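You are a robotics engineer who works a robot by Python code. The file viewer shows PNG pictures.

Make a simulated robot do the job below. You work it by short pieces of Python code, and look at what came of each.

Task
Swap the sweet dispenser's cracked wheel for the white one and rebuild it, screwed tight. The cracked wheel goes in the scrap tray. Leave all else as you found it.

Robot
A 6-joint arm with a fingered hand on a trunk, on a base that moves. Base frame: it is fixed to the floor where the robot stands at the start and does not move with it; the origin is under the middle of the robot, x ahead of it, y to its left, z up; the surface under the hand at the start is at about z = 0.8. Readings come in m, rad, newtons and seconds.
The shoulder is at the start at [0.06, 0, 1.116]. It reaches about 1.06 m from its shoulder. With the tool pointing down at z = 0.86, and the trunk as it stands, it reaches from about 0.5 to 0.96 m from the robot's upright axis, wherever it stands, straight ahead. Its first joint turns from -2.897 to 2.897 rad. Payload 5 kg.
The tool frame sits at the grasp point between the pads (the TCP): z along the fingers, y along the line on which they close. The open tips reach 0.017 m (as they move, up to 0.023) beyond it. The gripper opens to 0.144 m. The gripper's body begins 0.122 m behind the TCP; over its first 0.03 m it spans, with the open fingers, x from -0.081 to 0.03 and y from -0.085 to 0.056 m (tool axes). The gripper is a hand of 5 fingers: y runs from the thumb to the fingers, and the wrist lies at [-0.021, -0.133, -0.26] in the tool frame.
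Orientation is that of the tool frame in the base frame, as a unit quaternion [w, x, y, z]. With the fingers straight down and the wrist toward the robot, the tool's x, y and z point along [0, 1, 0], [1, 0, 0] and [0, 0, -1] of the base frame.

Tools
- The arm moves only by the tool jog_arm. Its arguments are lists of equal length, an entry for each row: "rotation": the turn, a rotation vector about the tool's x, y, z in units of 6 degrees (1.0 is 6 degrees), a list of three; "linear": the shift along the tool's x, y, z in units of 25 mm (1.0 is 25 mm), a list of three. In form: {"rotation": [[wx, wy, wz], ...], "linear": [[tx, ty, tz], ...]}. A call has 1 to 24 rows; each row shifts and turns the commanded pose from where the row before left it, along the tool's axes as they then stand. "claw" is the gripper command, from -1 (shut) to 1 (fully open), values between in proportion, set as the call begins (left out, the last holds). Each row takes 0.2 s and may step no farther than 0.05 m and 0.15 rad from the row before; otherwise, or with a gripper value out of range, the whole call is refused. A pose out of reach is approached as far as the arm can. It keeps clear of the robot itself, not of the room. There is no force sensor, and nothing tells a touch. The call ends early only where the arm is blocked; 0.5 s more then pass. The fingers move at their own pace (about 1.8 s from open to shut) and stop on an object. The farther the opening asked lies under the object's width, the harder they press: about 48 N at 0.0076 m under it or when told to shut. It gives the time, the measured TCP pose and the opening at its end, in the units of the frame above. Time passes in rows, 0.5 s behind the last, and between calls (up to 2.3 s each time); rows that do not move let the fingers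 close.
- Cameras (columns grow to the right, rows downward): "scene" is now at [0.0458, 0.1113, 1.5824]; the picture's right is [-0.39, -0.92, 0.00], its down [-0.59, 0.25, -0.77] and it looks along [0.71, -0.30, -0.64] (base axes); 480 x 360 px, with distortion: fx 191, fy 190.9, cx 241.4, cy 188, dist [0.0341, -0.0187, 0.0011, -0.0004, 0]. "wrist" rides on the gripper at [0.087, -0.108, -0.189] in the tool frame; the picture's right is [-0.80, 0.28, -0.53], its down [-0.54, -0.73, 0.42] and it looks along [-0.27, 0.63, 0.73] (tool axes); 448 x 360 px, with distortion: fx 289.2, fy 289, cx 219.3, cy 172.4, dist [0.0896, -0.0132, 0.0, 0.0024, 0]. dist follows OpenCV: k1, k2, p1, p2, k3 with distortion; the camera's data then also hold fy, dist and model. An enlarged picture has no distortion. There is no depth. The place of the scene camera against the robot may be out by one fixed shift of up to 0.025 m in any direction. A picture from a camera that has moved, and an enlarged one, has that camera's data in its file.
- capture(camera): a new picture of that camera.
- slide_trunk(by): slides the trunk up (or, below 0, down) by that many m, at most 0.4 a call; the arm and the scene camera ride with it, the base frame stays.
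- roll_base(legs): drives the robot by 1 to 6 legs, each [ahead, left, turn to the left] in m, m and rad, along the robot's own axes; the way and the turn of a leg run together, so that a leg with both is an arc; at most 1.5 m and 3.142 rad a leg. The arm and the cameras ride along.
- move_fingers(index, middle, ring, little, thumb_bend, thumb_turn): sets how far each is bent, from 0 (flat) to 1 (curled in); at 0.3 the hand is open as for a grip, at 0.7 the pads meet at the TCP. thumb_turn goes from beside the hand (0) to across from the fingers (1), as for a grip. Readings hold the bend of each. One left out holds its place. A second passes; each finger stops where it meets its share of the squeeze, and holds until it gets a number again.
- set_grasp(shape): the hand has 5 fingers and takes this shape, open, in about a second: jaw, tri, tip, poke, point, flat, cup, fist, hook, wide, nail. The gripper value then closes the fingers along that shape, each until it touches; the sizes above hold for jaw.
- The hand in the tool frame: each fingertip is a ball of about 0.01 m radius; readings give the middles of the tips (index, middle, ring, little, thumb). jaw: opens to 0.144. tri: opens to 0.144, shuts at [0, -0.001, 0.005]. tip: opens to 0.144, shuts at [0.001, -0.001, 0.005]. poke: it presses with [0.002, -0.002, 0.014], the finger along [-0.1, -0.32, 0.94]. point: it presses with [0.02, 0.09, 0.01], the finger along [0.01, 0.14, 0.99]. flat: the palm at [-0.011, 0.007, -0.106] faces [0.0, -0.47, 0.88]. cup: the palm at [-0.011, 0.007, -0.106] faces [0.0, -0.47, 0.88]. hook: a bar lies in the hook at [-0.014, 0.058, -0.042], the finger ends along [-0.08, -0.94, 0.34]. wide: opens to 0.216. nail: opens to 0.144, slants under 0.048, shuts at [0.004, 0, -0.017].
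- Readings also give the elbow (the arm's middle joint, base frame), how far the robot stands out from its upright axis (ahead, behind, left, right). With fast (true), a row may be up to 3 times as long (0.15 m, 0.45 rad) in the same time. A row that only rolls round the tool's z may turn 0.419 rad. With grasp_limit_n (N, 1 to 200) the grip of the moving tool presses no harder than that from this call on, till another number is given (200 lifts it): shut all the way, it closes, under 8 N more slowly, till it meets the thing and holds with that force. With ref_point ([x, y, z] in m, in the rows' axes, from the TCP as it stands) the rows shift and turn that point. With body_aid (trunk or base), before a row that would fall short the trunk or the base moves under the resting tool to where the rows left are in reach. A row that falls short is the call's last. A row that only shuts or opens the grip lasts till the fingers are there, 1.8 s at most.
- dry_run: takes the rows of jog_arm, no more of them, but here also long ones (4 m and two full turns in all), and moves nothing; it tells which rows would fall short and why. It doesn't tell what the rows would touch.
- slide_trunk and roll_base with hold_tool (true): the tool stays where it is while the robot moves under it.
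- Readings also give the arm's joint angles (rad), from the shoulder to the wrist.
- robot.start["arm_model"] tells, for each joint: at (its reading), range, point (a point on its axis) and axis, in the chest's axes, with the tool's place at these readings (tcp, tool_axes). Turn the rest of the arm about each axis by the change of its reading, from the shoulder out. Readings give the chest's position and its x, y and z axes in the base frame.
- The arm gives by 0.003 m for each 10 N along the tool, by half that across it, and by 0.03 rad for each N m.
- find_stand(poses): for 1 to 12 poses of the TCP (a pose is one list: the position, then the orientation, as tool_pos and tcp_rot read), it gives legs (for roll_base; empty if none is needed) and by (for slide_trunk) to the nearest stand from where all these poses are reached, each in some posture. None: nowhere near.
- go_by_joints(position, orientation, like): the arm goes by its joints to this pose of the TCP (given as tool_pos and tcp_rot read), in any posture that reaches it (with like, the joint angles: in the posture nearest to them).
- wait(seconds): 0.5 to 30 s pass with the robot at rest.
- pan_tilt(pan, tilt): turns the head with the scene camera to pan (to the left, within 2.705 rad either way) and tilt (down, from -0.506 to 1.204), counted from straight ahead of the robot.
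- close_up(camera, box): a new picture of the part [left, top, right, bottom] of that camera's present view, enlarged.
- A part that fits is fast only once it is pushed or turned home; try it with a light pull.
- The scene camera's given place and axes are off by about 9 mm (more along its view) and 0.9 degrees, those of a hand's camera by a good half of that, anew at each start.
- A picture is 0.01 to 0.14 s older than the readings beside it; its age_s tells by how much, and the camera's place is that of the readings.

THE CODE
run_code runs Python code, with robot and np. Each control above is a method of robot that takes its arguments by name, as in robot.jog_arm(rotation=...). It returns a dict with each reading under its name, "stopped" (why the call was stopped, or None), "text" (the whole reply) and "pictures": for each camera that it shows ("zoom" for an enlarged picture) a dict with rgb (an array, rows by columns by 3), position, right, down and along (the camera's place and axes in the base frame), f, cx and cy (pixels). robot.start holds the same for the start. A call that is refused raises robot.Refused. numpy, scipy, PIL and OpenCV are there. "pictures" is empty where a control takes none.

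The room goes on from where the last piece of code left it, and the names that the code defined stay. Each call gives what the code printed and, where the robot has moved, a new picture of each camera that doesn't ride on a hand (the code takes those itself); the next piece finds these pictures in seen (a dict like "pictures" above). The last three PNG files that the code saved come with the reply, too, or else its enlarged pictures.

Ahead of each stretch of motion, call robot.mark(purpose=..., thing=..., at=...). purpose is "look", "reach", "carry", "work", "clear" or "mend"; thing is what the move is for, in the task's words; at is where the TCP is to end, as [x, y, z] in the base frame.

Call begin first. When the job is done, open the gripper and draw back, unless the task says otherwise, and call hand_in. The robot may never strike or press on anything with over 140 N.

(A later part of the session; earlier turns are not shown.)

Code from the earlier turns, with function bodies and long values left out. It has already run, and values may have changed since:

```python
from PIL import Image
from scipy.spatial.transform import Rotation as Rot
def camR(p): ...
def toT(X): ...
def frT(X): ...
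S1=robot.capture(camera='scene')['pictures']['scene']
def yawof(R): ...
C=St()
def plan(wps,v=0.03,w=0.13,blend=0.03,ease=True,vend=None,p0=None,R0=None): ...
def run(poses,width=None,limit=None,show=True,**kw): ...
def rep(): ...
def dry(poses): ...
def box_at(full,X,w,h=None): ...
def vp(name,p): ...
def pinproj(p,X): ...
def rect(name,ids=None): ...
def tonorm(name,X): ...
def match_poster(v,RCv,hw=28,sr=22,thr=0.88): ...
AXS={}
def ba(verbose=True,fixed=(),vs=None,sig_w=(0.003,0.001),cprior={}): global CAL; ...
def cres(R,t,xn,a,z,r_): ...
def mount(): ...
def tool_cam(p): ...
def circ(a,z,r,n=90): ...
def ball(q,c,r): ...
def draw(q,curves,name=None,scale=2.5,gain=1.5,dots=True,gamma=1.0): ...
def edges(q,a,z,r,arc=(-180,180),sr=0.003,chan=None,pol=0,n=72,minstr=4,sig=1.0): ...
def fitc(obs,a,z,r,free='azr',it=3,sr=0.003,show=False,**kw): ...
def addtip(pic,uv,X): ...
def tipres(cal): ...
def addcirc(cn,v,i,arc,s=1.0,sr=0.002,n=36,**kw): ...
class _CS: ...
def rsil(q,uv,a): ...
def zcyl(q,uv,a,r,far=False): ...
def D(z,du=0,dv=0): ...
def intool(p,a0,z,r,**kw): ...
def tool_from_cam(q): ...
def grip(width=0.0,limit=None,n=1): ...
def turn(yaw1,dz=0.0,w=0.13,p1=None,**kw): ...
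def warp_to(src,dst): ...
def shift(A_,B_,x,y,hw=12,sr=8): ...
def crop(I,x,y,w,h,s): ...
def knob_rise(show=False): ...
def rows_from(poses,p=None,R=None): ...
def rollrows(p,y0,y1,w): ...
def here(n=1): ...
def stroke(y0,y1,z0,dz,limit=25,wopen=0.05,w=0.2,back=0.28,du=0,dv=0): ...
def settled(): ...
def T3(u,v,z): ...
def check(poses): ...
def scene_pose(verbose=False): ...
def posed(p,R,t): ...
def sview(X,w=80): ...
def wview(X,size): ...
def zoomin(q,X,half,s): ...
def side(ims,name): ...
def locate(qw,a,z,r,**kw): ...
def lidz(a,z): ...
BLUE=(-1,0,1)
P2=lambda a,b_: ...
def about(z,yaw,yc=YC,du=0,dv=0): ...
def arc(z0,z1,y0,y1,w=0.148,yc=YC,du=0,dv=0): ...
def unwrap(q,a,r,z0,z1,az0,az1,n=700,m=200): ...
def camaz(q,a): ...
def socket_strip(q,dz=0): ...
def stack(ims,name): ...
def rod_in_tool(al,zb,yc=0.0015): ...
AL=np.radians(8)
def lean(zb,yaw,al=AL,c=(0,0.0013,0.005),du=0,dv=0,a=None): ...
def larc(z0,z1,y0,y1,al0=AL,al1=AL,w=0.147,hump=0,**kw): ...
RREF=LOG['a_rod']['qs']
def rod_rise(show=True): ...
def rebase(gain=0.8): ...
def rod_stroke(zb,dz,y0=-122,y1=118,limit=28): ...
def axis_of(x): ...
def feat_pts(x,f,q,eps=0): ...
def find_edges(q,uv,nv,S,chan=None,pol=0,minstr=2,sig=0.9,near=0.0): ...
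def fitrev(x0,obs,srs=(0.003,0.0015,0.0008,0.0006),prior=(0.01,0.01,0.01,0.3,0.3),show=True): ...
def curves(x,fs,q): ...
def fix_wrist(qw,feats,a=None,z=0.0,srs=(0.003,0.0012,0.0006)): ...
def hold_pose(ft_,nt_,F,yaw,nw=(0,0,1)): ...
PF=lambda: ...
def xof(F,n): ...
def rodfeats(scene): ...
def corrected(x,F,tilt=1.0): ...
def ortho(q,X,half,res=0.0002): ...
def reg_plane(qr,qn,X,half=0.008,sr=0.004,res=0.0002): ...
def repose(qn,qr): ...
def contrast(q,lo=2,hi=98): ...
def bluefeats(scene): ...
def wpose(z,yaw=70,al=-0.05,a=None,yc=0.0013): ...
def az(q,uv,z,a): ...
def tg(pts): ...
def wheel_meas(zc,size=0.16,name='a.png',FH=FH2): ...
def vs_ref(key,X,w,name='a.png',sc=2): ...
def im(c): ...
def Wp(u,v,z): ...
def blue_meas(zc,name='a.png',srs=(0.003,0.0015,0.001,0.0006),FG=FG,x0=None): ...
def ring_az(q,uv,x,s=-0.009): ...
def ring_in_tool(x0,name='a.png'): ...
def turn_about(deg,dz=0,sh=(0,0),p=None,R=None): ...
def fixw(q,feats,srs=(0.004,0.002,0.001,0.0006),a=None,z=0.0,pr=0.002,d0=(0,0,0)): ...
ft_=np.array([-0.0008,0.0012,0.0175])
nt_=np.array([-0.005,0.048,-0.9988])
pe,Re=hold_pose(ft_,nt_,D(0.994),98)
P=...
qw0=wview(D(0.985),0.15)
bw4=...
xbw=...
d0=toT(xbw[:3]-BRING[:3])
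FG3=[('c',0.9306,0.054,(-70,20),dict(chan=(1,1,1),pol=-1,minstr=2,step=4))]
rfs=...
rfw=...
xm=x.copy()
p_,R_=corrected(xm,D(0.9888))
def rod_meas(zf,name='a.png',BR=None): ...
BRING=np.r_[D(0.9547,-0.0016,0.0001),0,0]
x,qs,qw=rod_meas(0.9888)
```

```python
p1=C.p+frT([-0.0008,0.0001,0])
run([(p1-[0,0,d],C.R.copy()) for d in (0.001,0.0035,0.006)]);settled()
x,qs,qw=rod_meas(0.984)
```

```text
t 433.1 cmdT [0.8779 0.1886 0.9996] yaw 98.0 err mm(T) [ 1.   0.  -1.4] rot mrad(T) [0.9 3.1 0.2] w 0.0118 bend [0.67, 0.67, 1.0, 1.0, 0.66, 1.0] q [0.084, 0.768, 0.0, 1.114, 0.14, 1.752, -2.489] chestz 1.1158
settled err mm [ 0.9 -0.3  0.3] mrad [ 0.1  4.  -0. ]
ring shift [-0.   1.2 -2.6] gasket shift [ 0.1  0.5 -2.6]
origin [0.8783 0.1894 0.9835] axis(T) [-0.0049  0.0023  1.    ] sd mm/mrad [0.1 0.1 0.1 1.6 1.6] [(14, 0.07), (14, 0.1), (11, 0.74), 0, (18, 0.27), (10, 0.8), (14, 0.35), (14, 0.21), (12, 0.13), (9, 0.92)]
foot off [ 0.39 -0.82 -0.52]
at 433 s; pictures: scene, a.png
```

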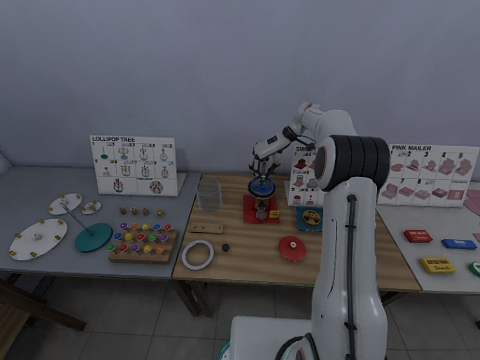

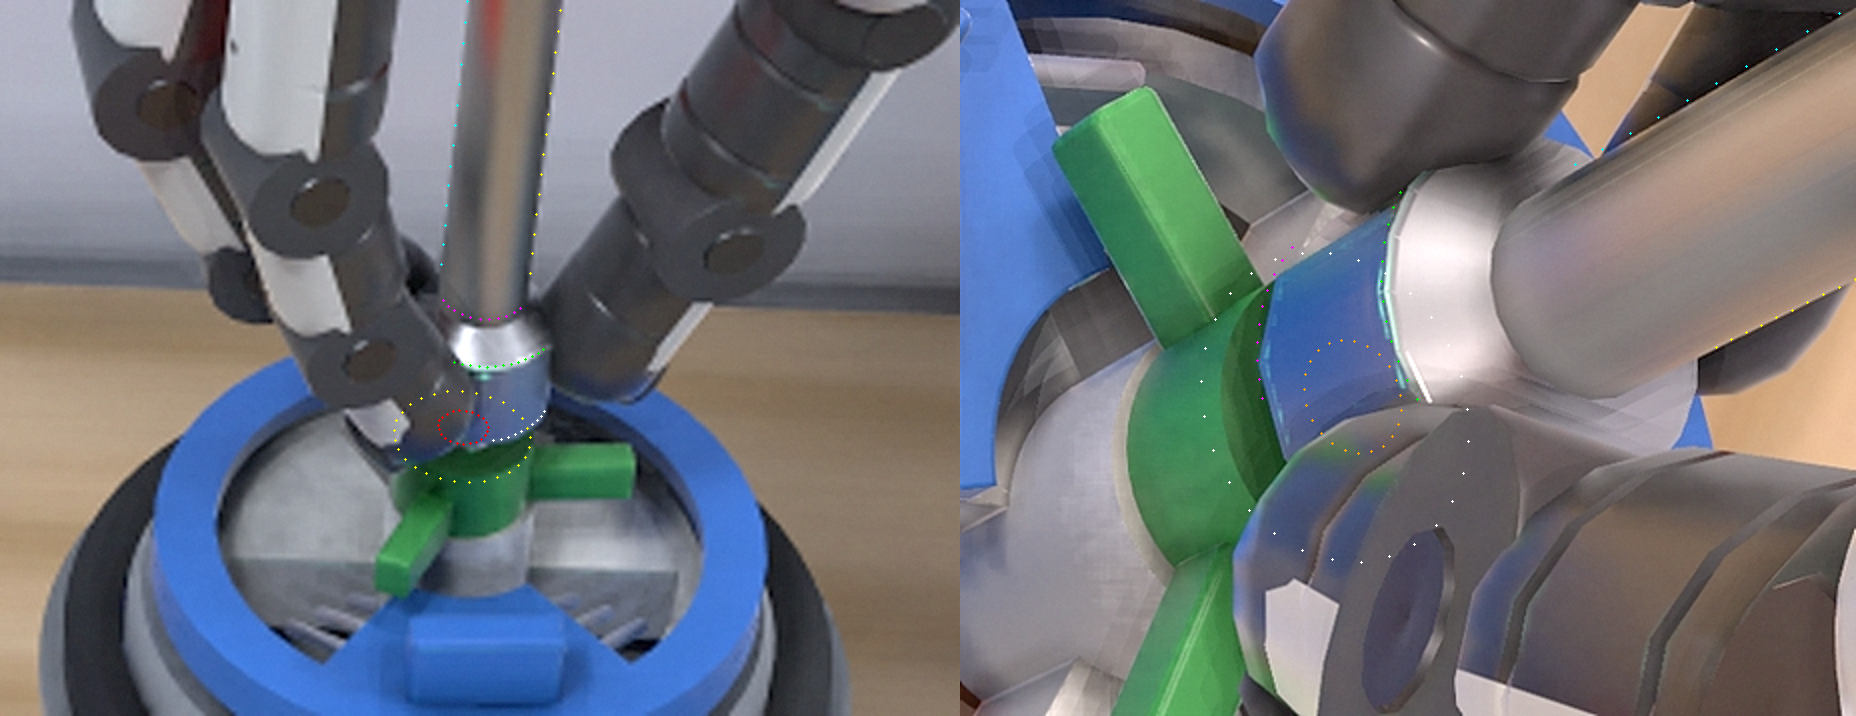

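```python
robot.mark(purpose='work',thing='rod',at=list(map(float,C.p-[0,0,0.004])))
run([(C.p+frT([-0.0002,0.0003,-d]),C.R.copy()) for d in (0.002,0.004)]);settled()
print(rod_rise(show=False))
def turn_rows(deg,dz,w=0.147,ct=(0,0.0013,0.005),p=None,R=None):
    p=C.p.copy() if p is None else p;R=C.R.copy() if R is None else R;c=p+R@np.array(ct)
    tot=abs(np.radians(deg))/w;n=int(np.ceil(tot+1.0));sp=np.ones(n);sp[0]=0.6;sp[-1]=0.4;out=[]
    for s in np.cumsum(sp)/sp.sum():
        dR=Rot.from_rotvec([0,0,np.radians(deg*s)]).as_matrix();out.append((c+dR@(p-c)+[0,0,dz*s],dR@R))
    return out
for deg in (-190,-200,-210):
    P=turn_rows(deg,-0.0007);check(P)
    L_,W_=rows_from(P[2::2][-23:]+[P[-1]]);print(deg,robot.dry_run(linear=L_,rotation=W_)['text'][:200])
```

```text
t 433.8 cmdT [0.8777 0.1889 0.9956] yaw 98.0 err mm(T) [-0.8 -0.8  0.9] rot mrad(T) [0.9 3.1 0.2] w 0.0119 bend [0.67, 0.67, 1.0, 1.0, 0.66, 1.0] q [0.084, 0.77, 0.0, 1.119, 0.145, 1.745, -2.489] chestz 1.1159
settled err mm [-0.1 -0.5  1.9] mrad [-0.5  3.4 -0. ]
ref [-0.055  1.095] shoulder (-0.18, -4.74, 0.679) rise mm 5.16
5.164081820442136
rows 24 ik err 0.0000 lo [-0.37  0.28  0.    1.16 -1.23  0.34 -2.41] hi [0.09 0.75 0.   1.89 0.61 1.9  1.46]
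-190 every row is in reach
fingertips at the last pose, as now bent (base frame): [[0.887, -0.185, 0.989], [0.864, -0.175, 0.99], [0.857, -0.143, 1.087], [0.843, -0.134, 1.095], [0.89, -0.151, 0.989]]
rows 25 ik err 0.0000 lo [-0.37  0.28  0.    1.01 -1.28  0.34 -2.41] hi [0.09 0.83 0.   1.89 0.61 2.09 1.46]
-200 every row is in reach
fingertips at the last pose, as now bent (base frame): [[0.884, -0.186, 0.989], [0.863, -0.172, 0.99], [0.862, -0.139, 1.087], [0.849, -0.127, 1.095], [0.892, -0.152, 0.989]]
rows 26 ik err 0.0000 lo [-0.37  0.28  0.    0.85 -1.36  0.34 -2.4 ] hi [0.09 0.93 0.   1.89 0.61 2.31 1.46]
-210 every row is in reach
fingertips at the last pose, as now bent (base frame): [[0.881, -0.186, 0.988], [0.862, -0.169, 0.99], [0.867, -0.136, 1.087], [0.856, -0.122, 1.095], [0.895, -0.154, 0.989]]
at 434 s; pictures: scene, 919_zoom.png
```

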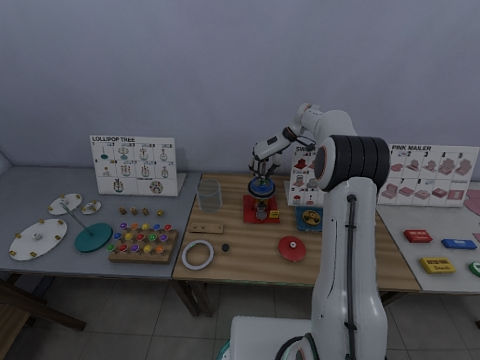

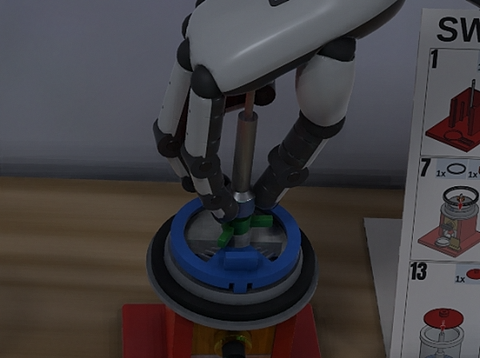

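```python
robot.mark(purpose='work',thing='rod',at=list(map(float,D(0.994))))
P=turn_rows(-190,-0.0005,w=0.149);print(len(P))
run(P);settled();print(C.last['fingertips'])
qw=wview(D(0.985),0.1)
draw(qw,[],'b.png',scale=2,gain=1.6,gamma=0.8)
```

```text
24
t 439.2 cmdT [0.8777 0.192  0.9951] yaw -92.0 err mm(T) [ 0.9 -1.1  0.4] rot mrad(T) [-1.5 -2.7  2. ] w 0.0117 bend [0.67, 0.67, 1.0, 1.0, 0.66, 1.0] q [-0.36, 0.744, 0.0, 1.164, -1.232, 1.897, 1.464] chestz 1.1155
settled err mm [0.8 0.2 0. ] mrad [-2.  -2.5  1.7]
[[0.0136, 0.0155, 0.0061], [-0.0118, 0.0164, 0.0052], [-0.0346, -0.0061, -0.0936], [-0.0524, -0.0073, -0.1003], [0.0007, -0.0173, 0.0044]]
at 439 s; pictures: scene, b.png
```

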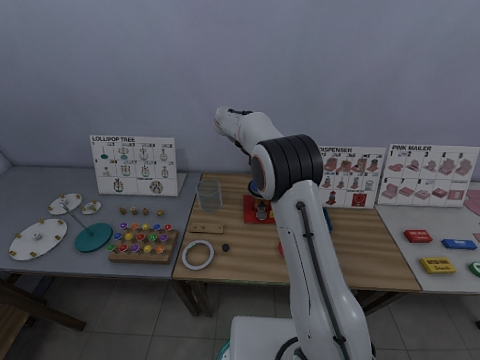

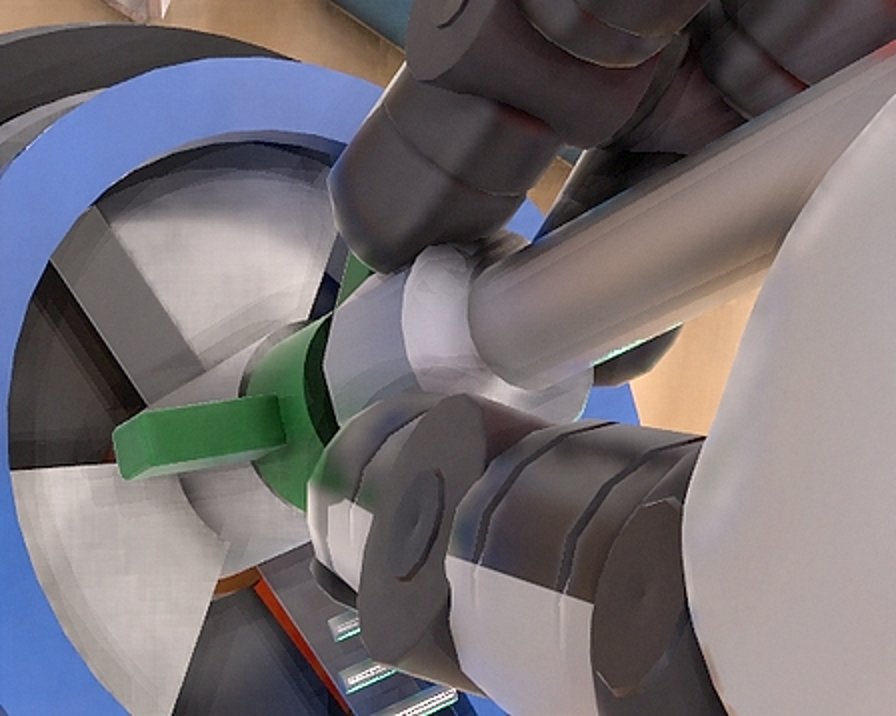

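```python
TURNED=190
def back_swing(zb,y1=118,al0=AL,wopen=0.037):
    y=yawof(C.R);zb0=(C.p+C.R@np.array([0,0.0013,0.005]))[2]
    run(here()+larc(zb0,zb,y,y1,al0=al0,w=0.146,hump=0.0015),width=wopen,show=False);rebase(0.6);rep()
P=larc(0.990,0.9905,-92,118,al0=-0.046,w=0.146,hump=0.0015);check(P)
back_swing(0.9905,al0=-0.046)
scene_pose();rr=rod_rise()
qw=wview(D(0.985),0.1);qs=sview(D(1.0),40)
side([draw(qs,[],scale=2,gain=1.6,gamma=0.8),draw(qw,[],scale=2,gain=1.6,gamma=0.8)],'b.png')
```

```text
rows 27 ik err 0.0000 lo [-0.36  0.31  0.    0.92 -1.2   0.49 -2.72] hi [0.03 0.85 0.   1.81 0.35 1.96 1.49]
rebase mm [-0.7 -0.2 -0.1]
t 446.7 cmdT [0.8775 0.1895 0.9955] yaw 118.0 err mm(T) [ 0.5 -1.   0.3] rot mrad(T) [2.1 3.5 2.4] w 0.0375 bend [0.6, 0.6, 0.95, 0.96, 0.59, 1.0] q [-0.016, 0.852, 0.0, 0.927, -0.194, 1.965, -2.724] chestz 1.1155
ref [0.33 0.94] shoulder (0.33, -4.77, 0.846) rise mm 5.05
at 447 s; pictures: scene, a.png, b.png
```

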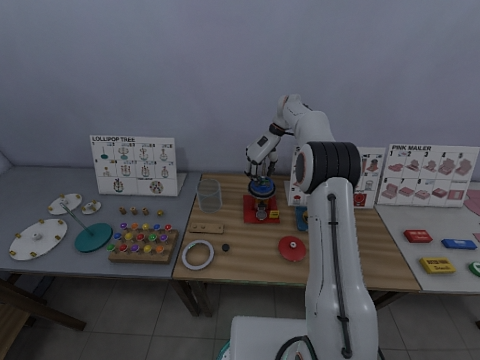

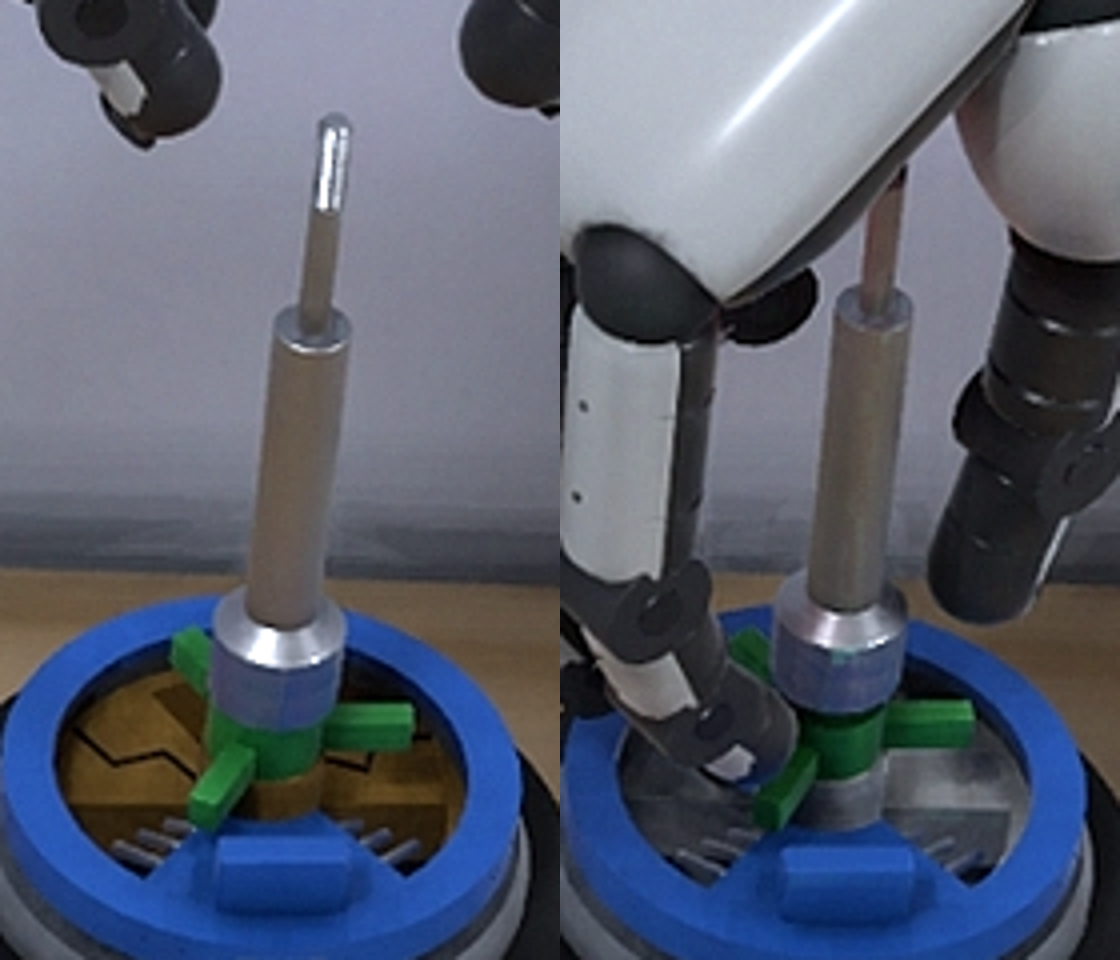

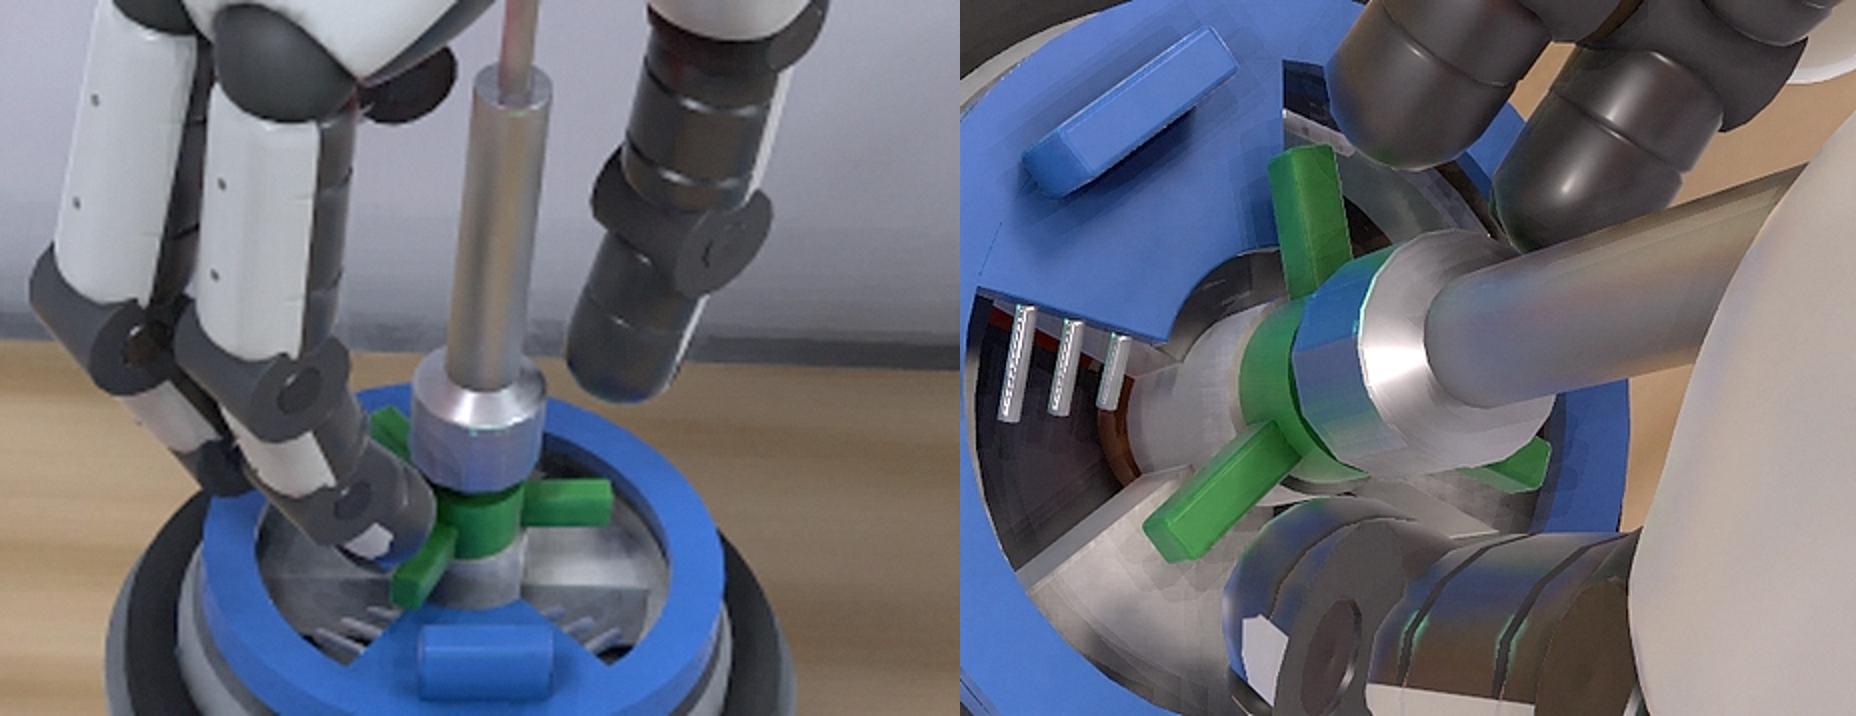

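```python
def screw_stroke(zb,y0=118,y1=-122,press=0.0012,limit=28,pitch=0.00125,w=0.147):
    dz=-pitch*abs(y1-y0)/360
    P=larc(zb-press,zb-press+dz,y0,y1,w=w)
    run([lean(zb,y0)],show=False) if np.linalg.norm(lean(zb,y0)[0]-C.p)>0.0012 else None
    run(here()+P,width=0.0,limit=limit)
screw_stroke(0.9908);TURNED+=240
settled()
back_swing(0.990);scene_pose();rr=rod_rise();print(TURNED)
```

```text
t 454.4 cmdT [0.8783 0.1908 0.9939] yaw -122.0 err mm(T) [ 1.6 -1.4 -0.4] rot mrad(T) [-12.   -1.    4.8] w 0.014 bend [0.69, 0.68, 1.0, 1.0, 0.65, 1.0] q [-0.265, 0.824, 0.0, 0.979, -1.08, 2.124, 1.682] chestz 1.1158
settled err mm [ 0.2 -1.5 -0.7] mrad [-10.7  -1.7   2.3]
rebase mm [ 0.2 -0.6  0.4]
t 462.4 cmdT [0.8784 0.1891 0.9955] yaw 118.0 err mm(T) [ 0.2 -0.9 -0. ] rot mrad(T) [-1.7  2.   6.4] w 0.0376 bend [0.6, 0.6, 0.95, 0.96, 0.6, 1.0] q [-0.016, 0.853, 0.0, 0.923, -0.197, 1.967, -2.728] chestz 1.115
ref [0.375 0.965] shoulder (0.33, -3.78, 0.849) rise mm 4.20
430
at 462 s; pictures: scene, a.png
```

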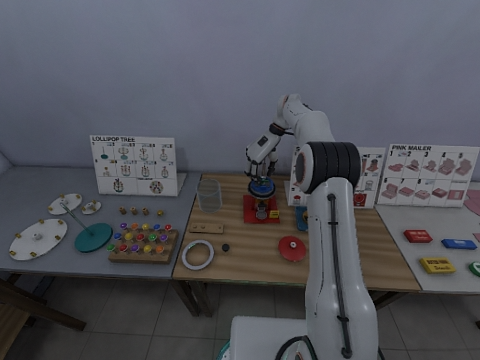

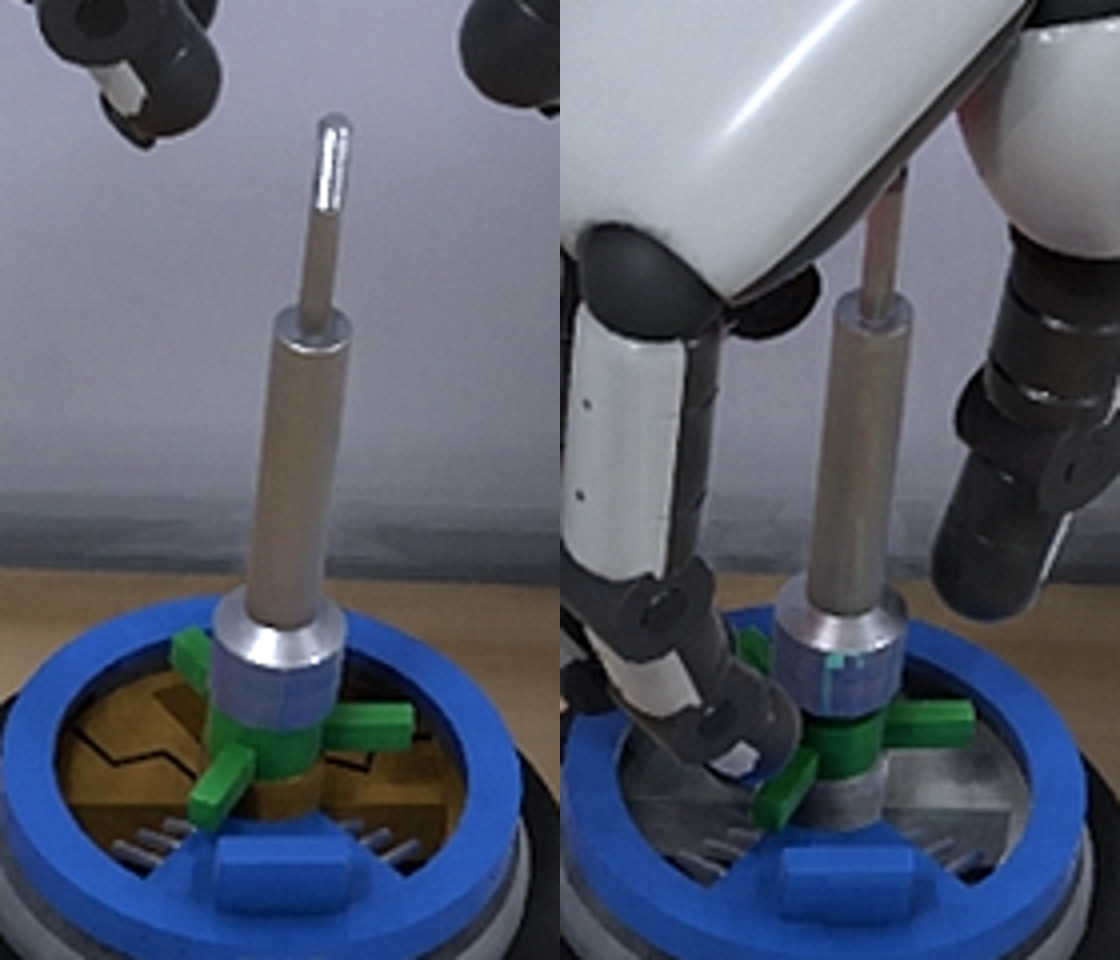

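```python
robot.mark(purpose='work',thing='rod',at=list(map(float,D(0.991))))
for k in range(4):
    zb=0.9862+rr*1e-3
    screw_stroke(zb,press=0.0005);TURNED+=240
    if C.last['stopped']: break
    back_swing(zb-0.0008);r_new=rod_rise();print('turned',TURNED)
    ok=abs(rr-r_new-0.83)<0.35;rr=r_new
    if not ok or C.last['stopped']: break
qw=wview(D(0.985),0.1);qs=sview(D(1.0),40)
side([draw(qs,[],scale=2,gain=1.6,gamma=0.8),draw(qw,[],scale=2,gain=1.6,gamma=0.8)],'b.png')
```

```text
t 470.1 cmdT [0.8783 0.1908 0.9942] yaw -122.0 err mm(T) [ 0.8  0.5 -2.2] rot mrad(T) [-11.8  -0.6  -1.4] w 0.012 bend [0.68, 0.68, 1.0, 1.0, 0.66, 1.0] q [-0.265, 0.827, 0.0, 0.977, -1.08, 2.131, 1.682] chestz 1.1161
rebase mm [-1.4 -0.4  0.2]
t 478.0 cmdT [0.8768 0.1893 0.995 ] yaw 118.0 err mm(T) [-1.4 -0.4  0.5] rot mrad(T) [0.3 7.3 4.1] w 0.038 bend [0.6, 0.6, 0.95, 0.96, 0.59, 1.0] q [-0.017, 0.85, 0.0, 0.932, -0.195, 1.963, -2.724] chestz 1.1151
ref [0.41  0.975] shoulder (0.22, -2.91, 0.843) rise mm 3.44
turned 670
t 486.8 cmdT [0.8783 0.1908 0.9934] yaw -122.0 err mm(T) [0.5 1.4 0.4] rot mrad(T) [-5.7  0.9 -1.1] w 0.0149 bend [0.67, 0.68, 1.0, 1.0, 0.65, 1.0] q [-0.264, 0.827, 0.0, 0.974, -1.077, 2.133, 1.676] chestz 1.1162
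rebase mm [-0.2  0.1  1. ]
t 494.8 cmdT [0.878  0.1898 0.9949] yaw 118.0 err mm(T) [-0.4  0.1  0.6] rot mrad(T) [3.8 4.5 4.4] w 0.0382 bend [0.59, 0.59, 0.95, 0.96, 0.59, 1.0] q [-0.016, 0.855, 0.0, 0.925, -0.192, 1.965, -2.726] chestz 1.115
ref [0.37  0.995] shoulder (0.07, -1.91, 0.851) rise mm 2.57
turned 910
t 502.6 cmdT [0.8783 0.1908 0.9926] yaw -122.0 err mm(T) [ 1.9 -1.4  1.1] rot mrad(T) [-7.7  1.1 -1.2] w 0.0134 bend [0.69, 0.67, 1.0, 1.0, 0.64, 1.0] q [-0.262, 0.829, 0.0, 0.97, -1.084, 2.136, 1.672] chestz 1.1162
rebase mm [-0.2 -0.8  0.7]
t 510.7 cmdT [0.878  0.1889 0.9938] yaw 118.0 err mm(T) [ 0.  -0.8  0.9] rot mrad(T) [ 2.  -0.9  2.6] w 0.039 bend [0.6, 0.6, 0.95, 0.96, 0.59, 1.0] q [-0.016, 0.852, 0.0, 0.932, -0.188, 1.953, -2.726] chestz 1.1155
ref [0.395 1.045] shoulder (-0.0, -0.93, 0.892) rise mm 1.75
turned 1150
t 518.4 cmdT [0.8783 0.1908 0.9917] yaw -122.0 err mm(T) [0.3 0.4 1.8] rot mrad(T) [-7.9 -1.   0.5] w 0.0158 bend [0.67, 0.67, 1.0, 1.0, 0.65, 1.0] q [-0.265, 0.827, 0.0, 0.977, -1.077, 2.126, 1.684] chestz 1.1162
rebase mm [-0.6  0.2  1.1]
t 526.2 cmdT [0.8776 0.19   0.9934] yaw 118.0 err mm(T) [-0.1  0.   0.7] rot mrad(T) [ 2.1 -1.   0.6] w 0.0371 bend [0.6, 0.6, 0.95, 0.96, 0.6, 1.0] q [-0.016, 0.846, 0.0, 0.939, -0.185, 1.948, -2.721] chestz 1.1153
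ref [0.57 1.1 ] shoulder (0.13, -0.06, 0.919) rise mm 1.03
turned 1390
at 526 s; pictures: scene, a.png, b.png
```

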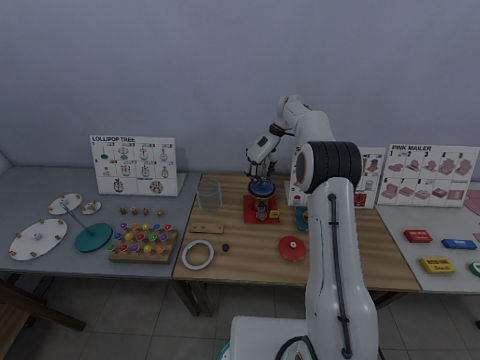

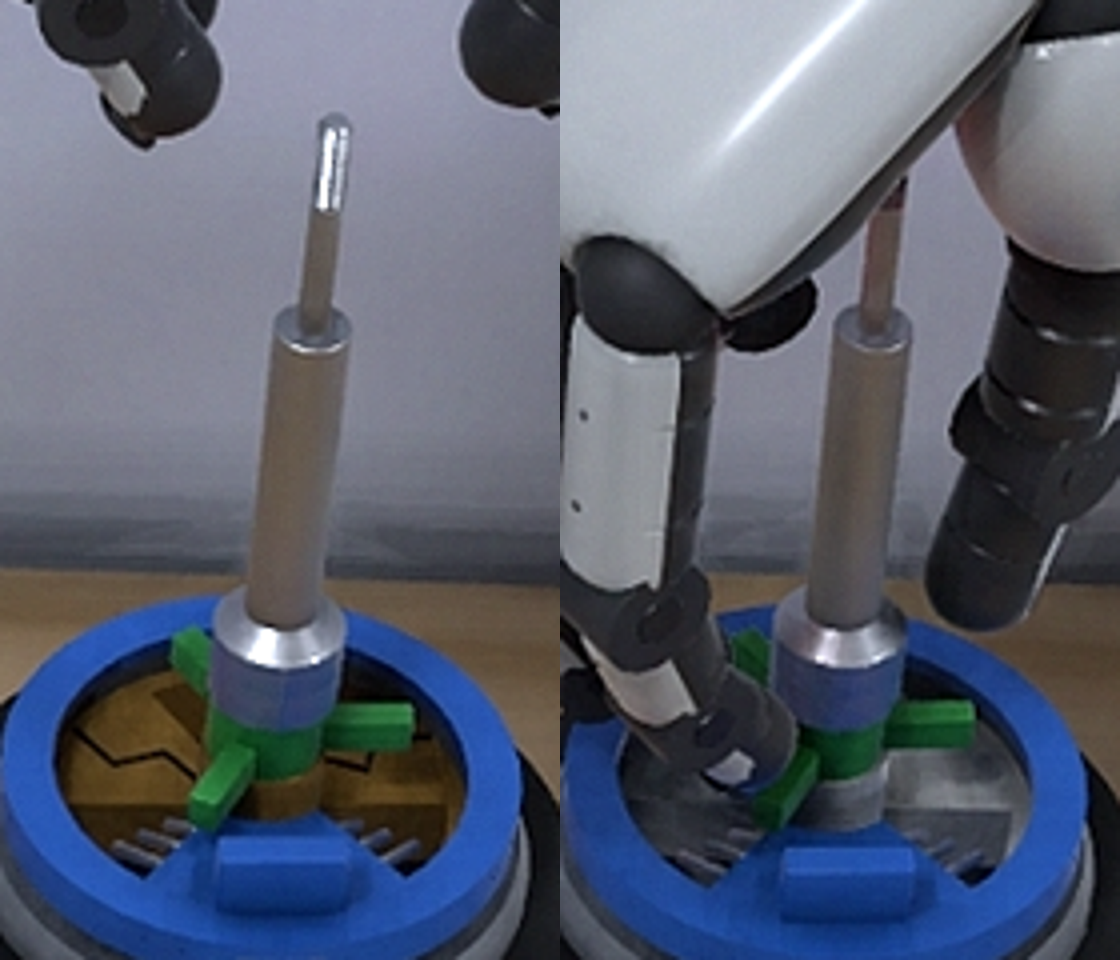

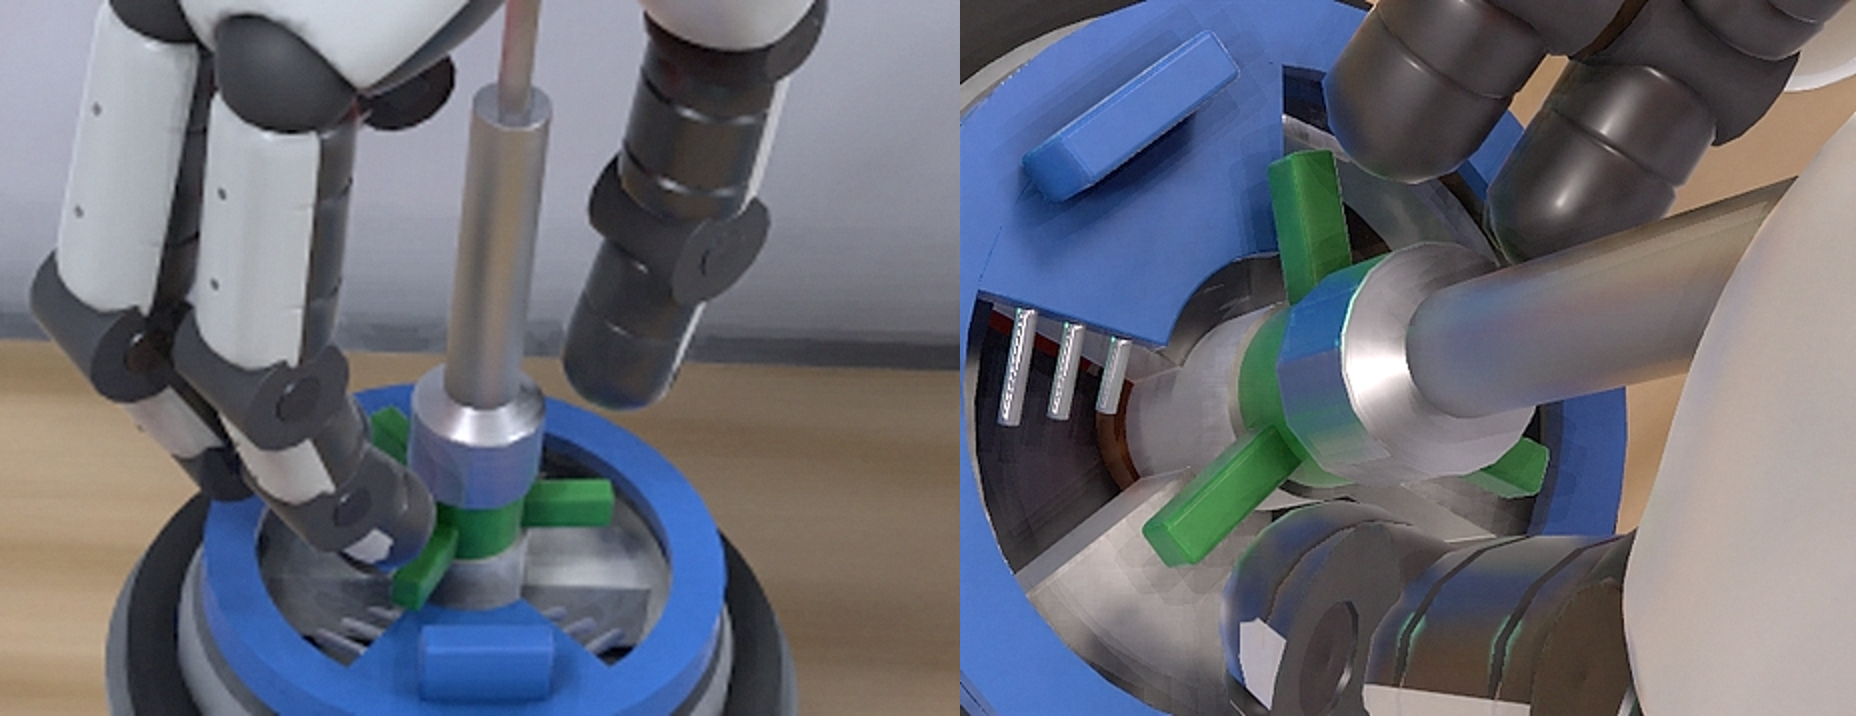

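```python
def rod_rise(show=True):
    u,v=pinproj(RREF,D(1.061))[0];bx=box_at(posed(S1,camR(RREF),RREF['position']),D(1.01),80);out=[]
    for k_ in range(3):
        p=robot.close_up(camera='scene',box=bx)['pictures']['zoom'];B_=warp_to(p,RREF)
        rf=np.array([shift(RREF['rgb'],B_,x,y) for x,y in((128,308),(312,308),(240,322),(170,297),(298,297))])
        ref=np.nanmedian(rf[:,:2],0);k=shift(RREF['rgb'],B_,int(u),int(v),hw=9,sr=14);k2=shift(RREF['rgb'],B_,*map(int,pinproj(RREF,D(0.992,-0.004))[0]),hw=9,sr=14)
        sc=abs((pinproj(RREF,D(1.062))-pinproj(RREF,D(1.061)))[0,1]);sc2=abs((pinproj(RREF,D(0.993))-pinproj(RREF,D(0.992)))[0,1])
        out.append((-(k[1]-ref[1])/sc,-(k2[1]-ref[1])/sc2))
    print('refs',rf.round(2).tolist(),'rise mm (shoulder, cone)',np.round(out,2).tolist())
    if show: Image.fromarray(np.hstack([crop(RREF['rgb'],110,40,260,300,3),crop(B_,110,40,260,300,3)])).save('a.png')
    return float(np.mean(out,0)[0])
rr=rod_rise()
stack([socket_strip(qw,rr*1e-3)],'b.png')
```

```text
refs [[0.02, 0.15, 1.0], [0.83, 1.95, 0.98], [0.82, 1.61, 0.98], [0.61, 1.28, 0.99], [1.0, 1.98, 0.99]] rise mm (shoulder, cone) [[1.47, 1.46], [1.47, 1.44], [1.48, 1.46]]
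at 526 s; pictures: a.png, b.png
```

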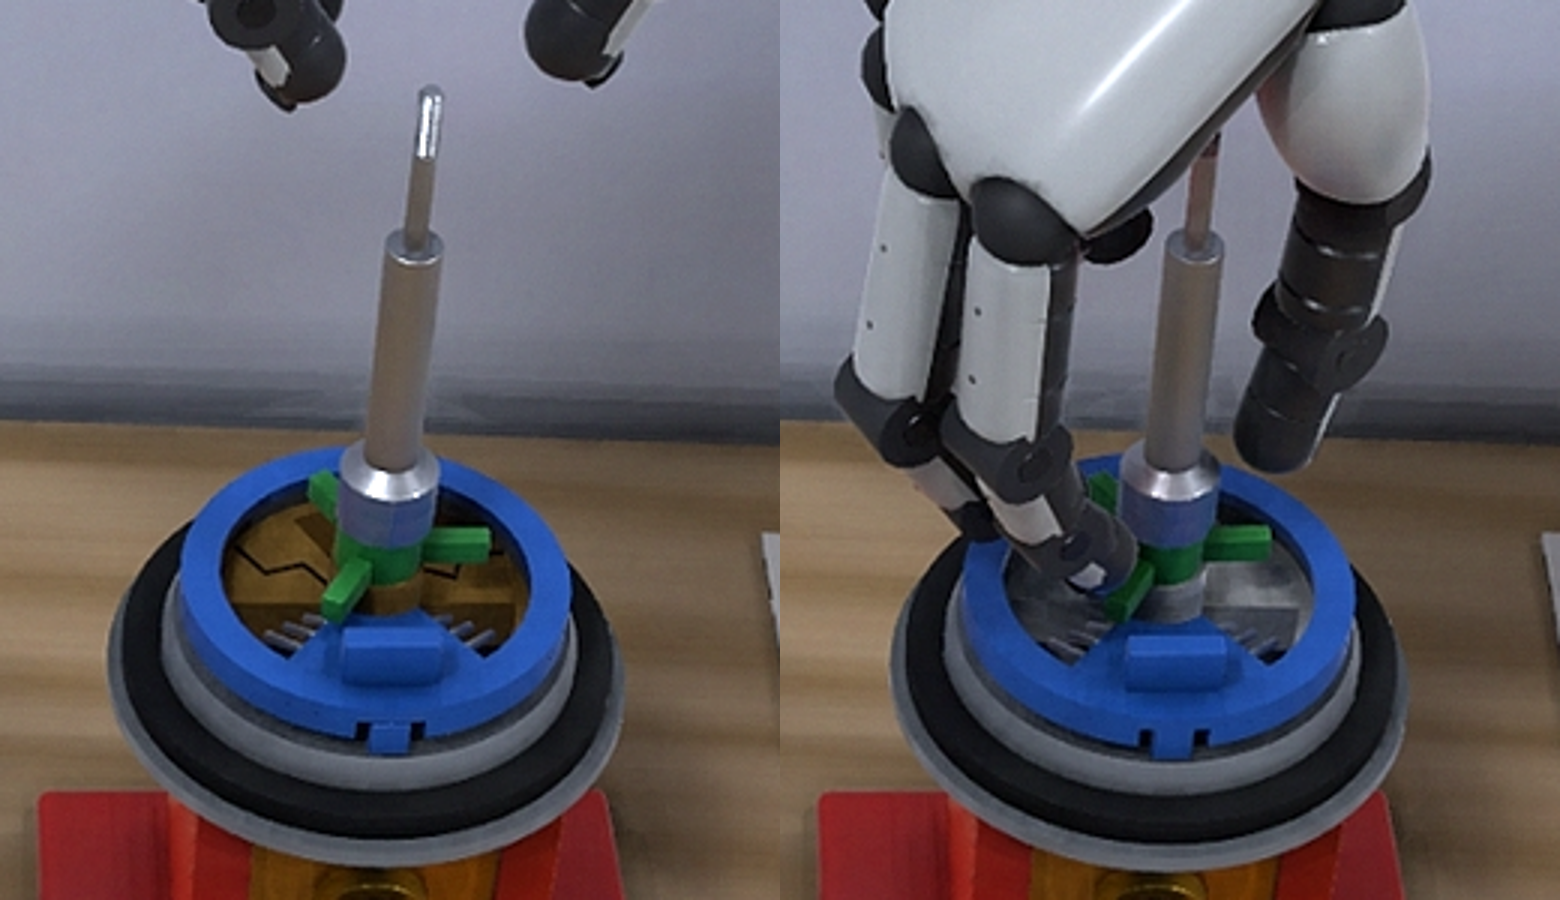

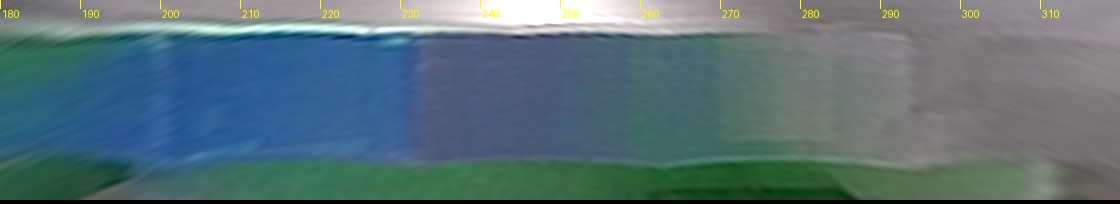

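```python
def rod_rise(show=True):
    u,v=pinproj(RREF,D(1.061))[0];bx=box_at(posed(S1,camR(RREF),RREF['position']),D(1.01),80);out=[]
    p=robot.close_up(camera='scene',box=bx)['pictures']['zoom'];B_=warp_to(p,RREF)
    rf=np.array([shift(RREF['rgb'],B_,x,y) for x,y in((128,308),(128,312))]);hp=np.array([shift(RREF['rgb'],B_,x,y) for x,y in((240,322),(170,297),(298,297),(240,286))])
    ref=np.nanmean(rf[:,:2],0);k=shift(RREF['rgb'],B_,int(u),int(v),hw=9,sr=14);k2=shift(RREF['rgb'],B_,*map(int,pinproj(RREF,D(0.992,-0.004))[0]),hw=9,sr=14)
    sc=abs((pinproj(RREF,D(1.062))-pinproj(RREF,D(1.061)))[0,1]);sc2=abs((pinproj(RREF,D(0.993))-pinproj(RREF,D(0.992)))[0,1])
    out=(-(k[1]-ref[1])/sc,-(k2[1]-ref[1])/sc2)
    print('base',ref.round(2),'hopper px',(hp[:,:2]-ref).round(2).tolist(),'rise mm (shoulder, cone)',np.round(out,2),k[2],k2[2])
    if show: Image.fromarray(np.hstack([crop(RREF['rgb'],110,40,260,300,3),crop(B_,110,40,260,300,3)])).save('a.png')
    return float(out[0])
rod_rise(False)
zb=0.9862
run([lean(zb,118)],show=False)
run(here()+larc(zb,zb-0.0002,118,48,w=0.11),width=0.0,limit=35);settled();print(C.last['fingertips'])
rr=rod_rise(False)
qw=wview(D(0.985),0.1);qs=sview(D(1.0),40)
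side([draw(qs,[],scale=2,gain=1.6,gamma=0.8),draw(qw,[],scale=2,gain=1.6,gamma=0.8)],'a.png')
stack([socket_strip(qw,0)],'b.png')
```

```text
base [0.02 0.15] hopper px [[0.78, 1.46], [0.57, 1.14], [1.0, 1.83], [1.11, 1.88]] rise mm (shoulder, cone) [0.19 0.01] 0.919 0.893
t 530.4 cmdT [0.8775 0.1898 0.9911] yaw 48.0 err mm(T) [-0.8 -1.2 -1.1] rot mrad(T) [17.   4.8  8.1] w 0.0144 bend [0.68, 0.67, 1.0, 1.0, 0.66, 1.0] q [0.007, 0.496, 0.0, 1.522, 0.265, 0.99, -1.408] chestz 1.1153
settled err mm [-1.4 -0.8 -2.7] mrad [16.3  4.   5. ]
[[0.0118, 0.0155, 0.0044], [-0.0133, 0.0162, 0.0042], [-0.0361, -0.0055, -0.0928], [-0.0515, -0.0077, -0.1015], [-0.0041, -0.0171, 0.0029]]
base [0.02 0.02] hopper px [[0.62, 1.38], [0.72, 1.14], [0.68, 1.66], [0.94, 1.83]] rise mm (shoulder, cone) [  nan -0.01] 0.4696667194366455 0.922
at 531 s; pictures: scene, a.png, b.png
```

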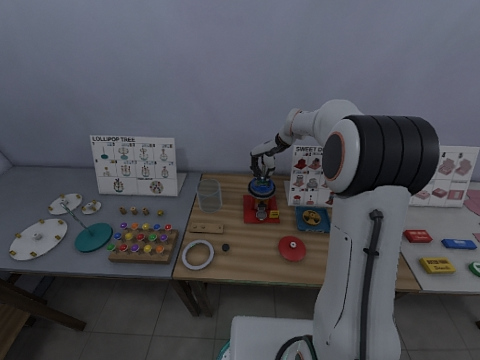

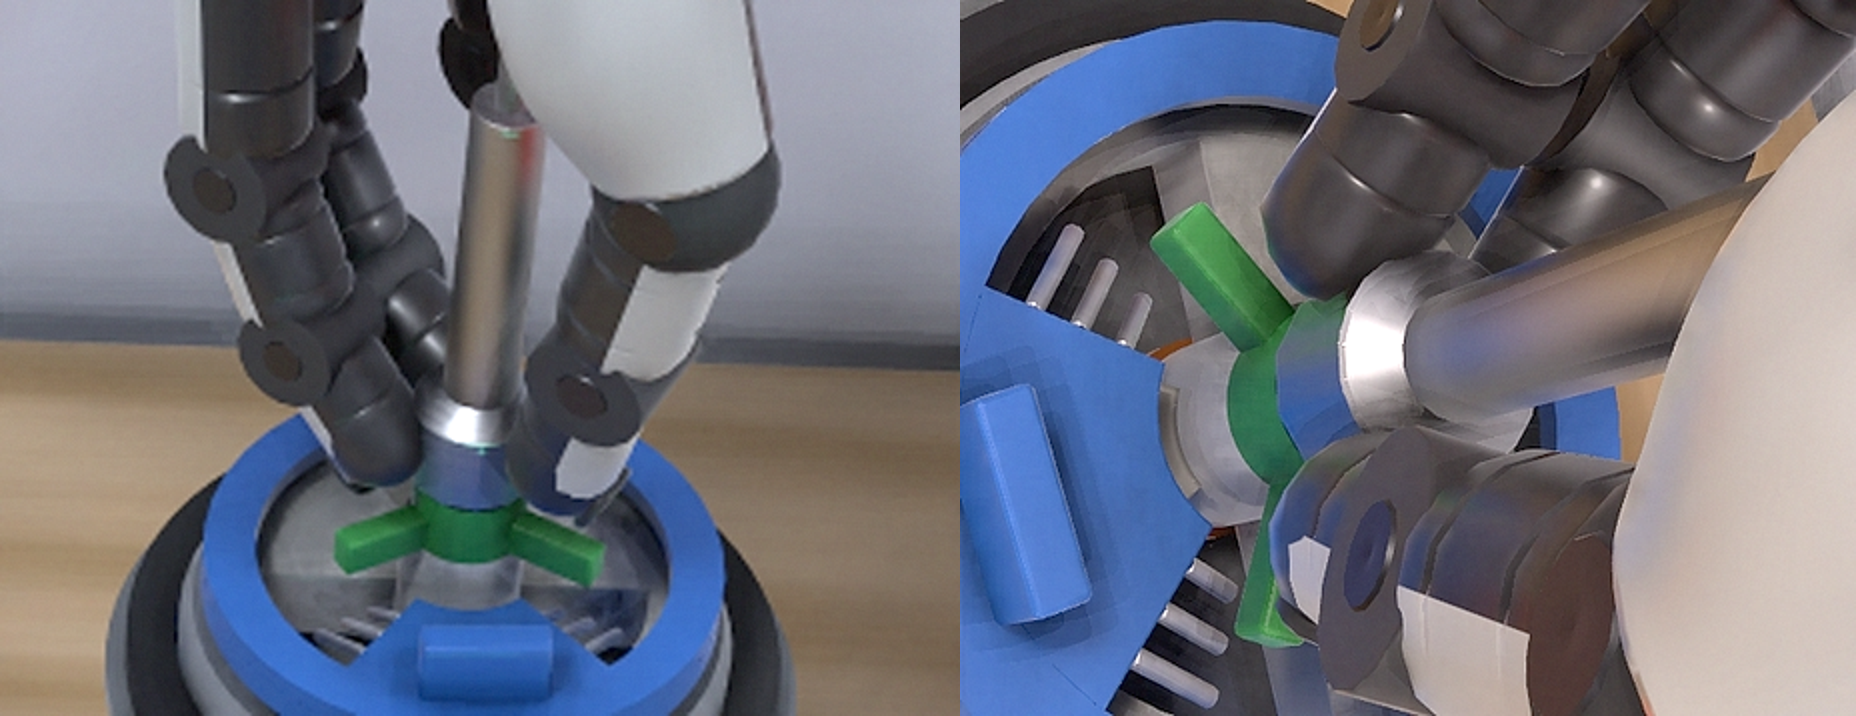

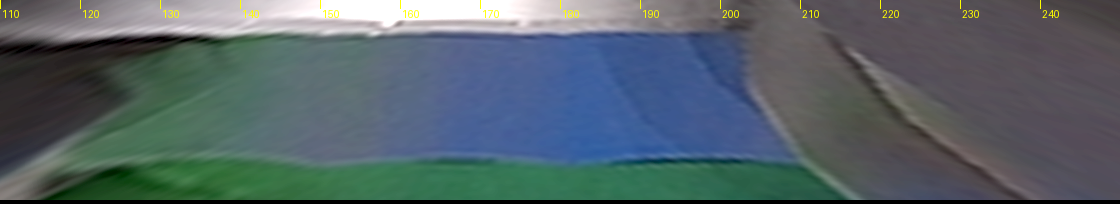

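```python
I0=socket_strip(qw,0)
run(larc(zb-0.0002,zb-0.0002,48,26,w=0.09));settled();print(C.last['fingertips'])
qw=wview(D(0.985),0.1);qs=sview(D(1.0),40)
side([draw(qs,[],scale=2,gain=1.6,gamma=0.8),draw(qw,[],scale=2,gain=1.6,gamma=0.8)],'a.png')
stack([I0,socket_strip(qw,0)],'b.png')
```

```text
t 532.2 cmdT [0.8774 0.19   0.9911] yaw 26.0 err mm(T) [-2.8  2.7 -1.2] rot mrad(T) [ 7.1  7.  20.3] w 0.014 bend [0.7, 0.66, 1.0, 1.0, 0.66, 1.0] q [-0.044, 0.419, 0.0, 1.635, 0.154, 0.757, -0.855] chestz 1.1157
settled err mm [-2.2  1.9 -1.4] mrad [ 5.9  5.4 23. ]
[[0.0119, 0.0122, 0.0041], [-0.0147, 0.0189, 0.0049], [-0.0361, -0.0055, -0.0928], [-0.0515, -0.0077, -0.1015], [-0.007, -0.0172, 0.0032]]
at 532 s; pictures: scene, a.png, b.png
```

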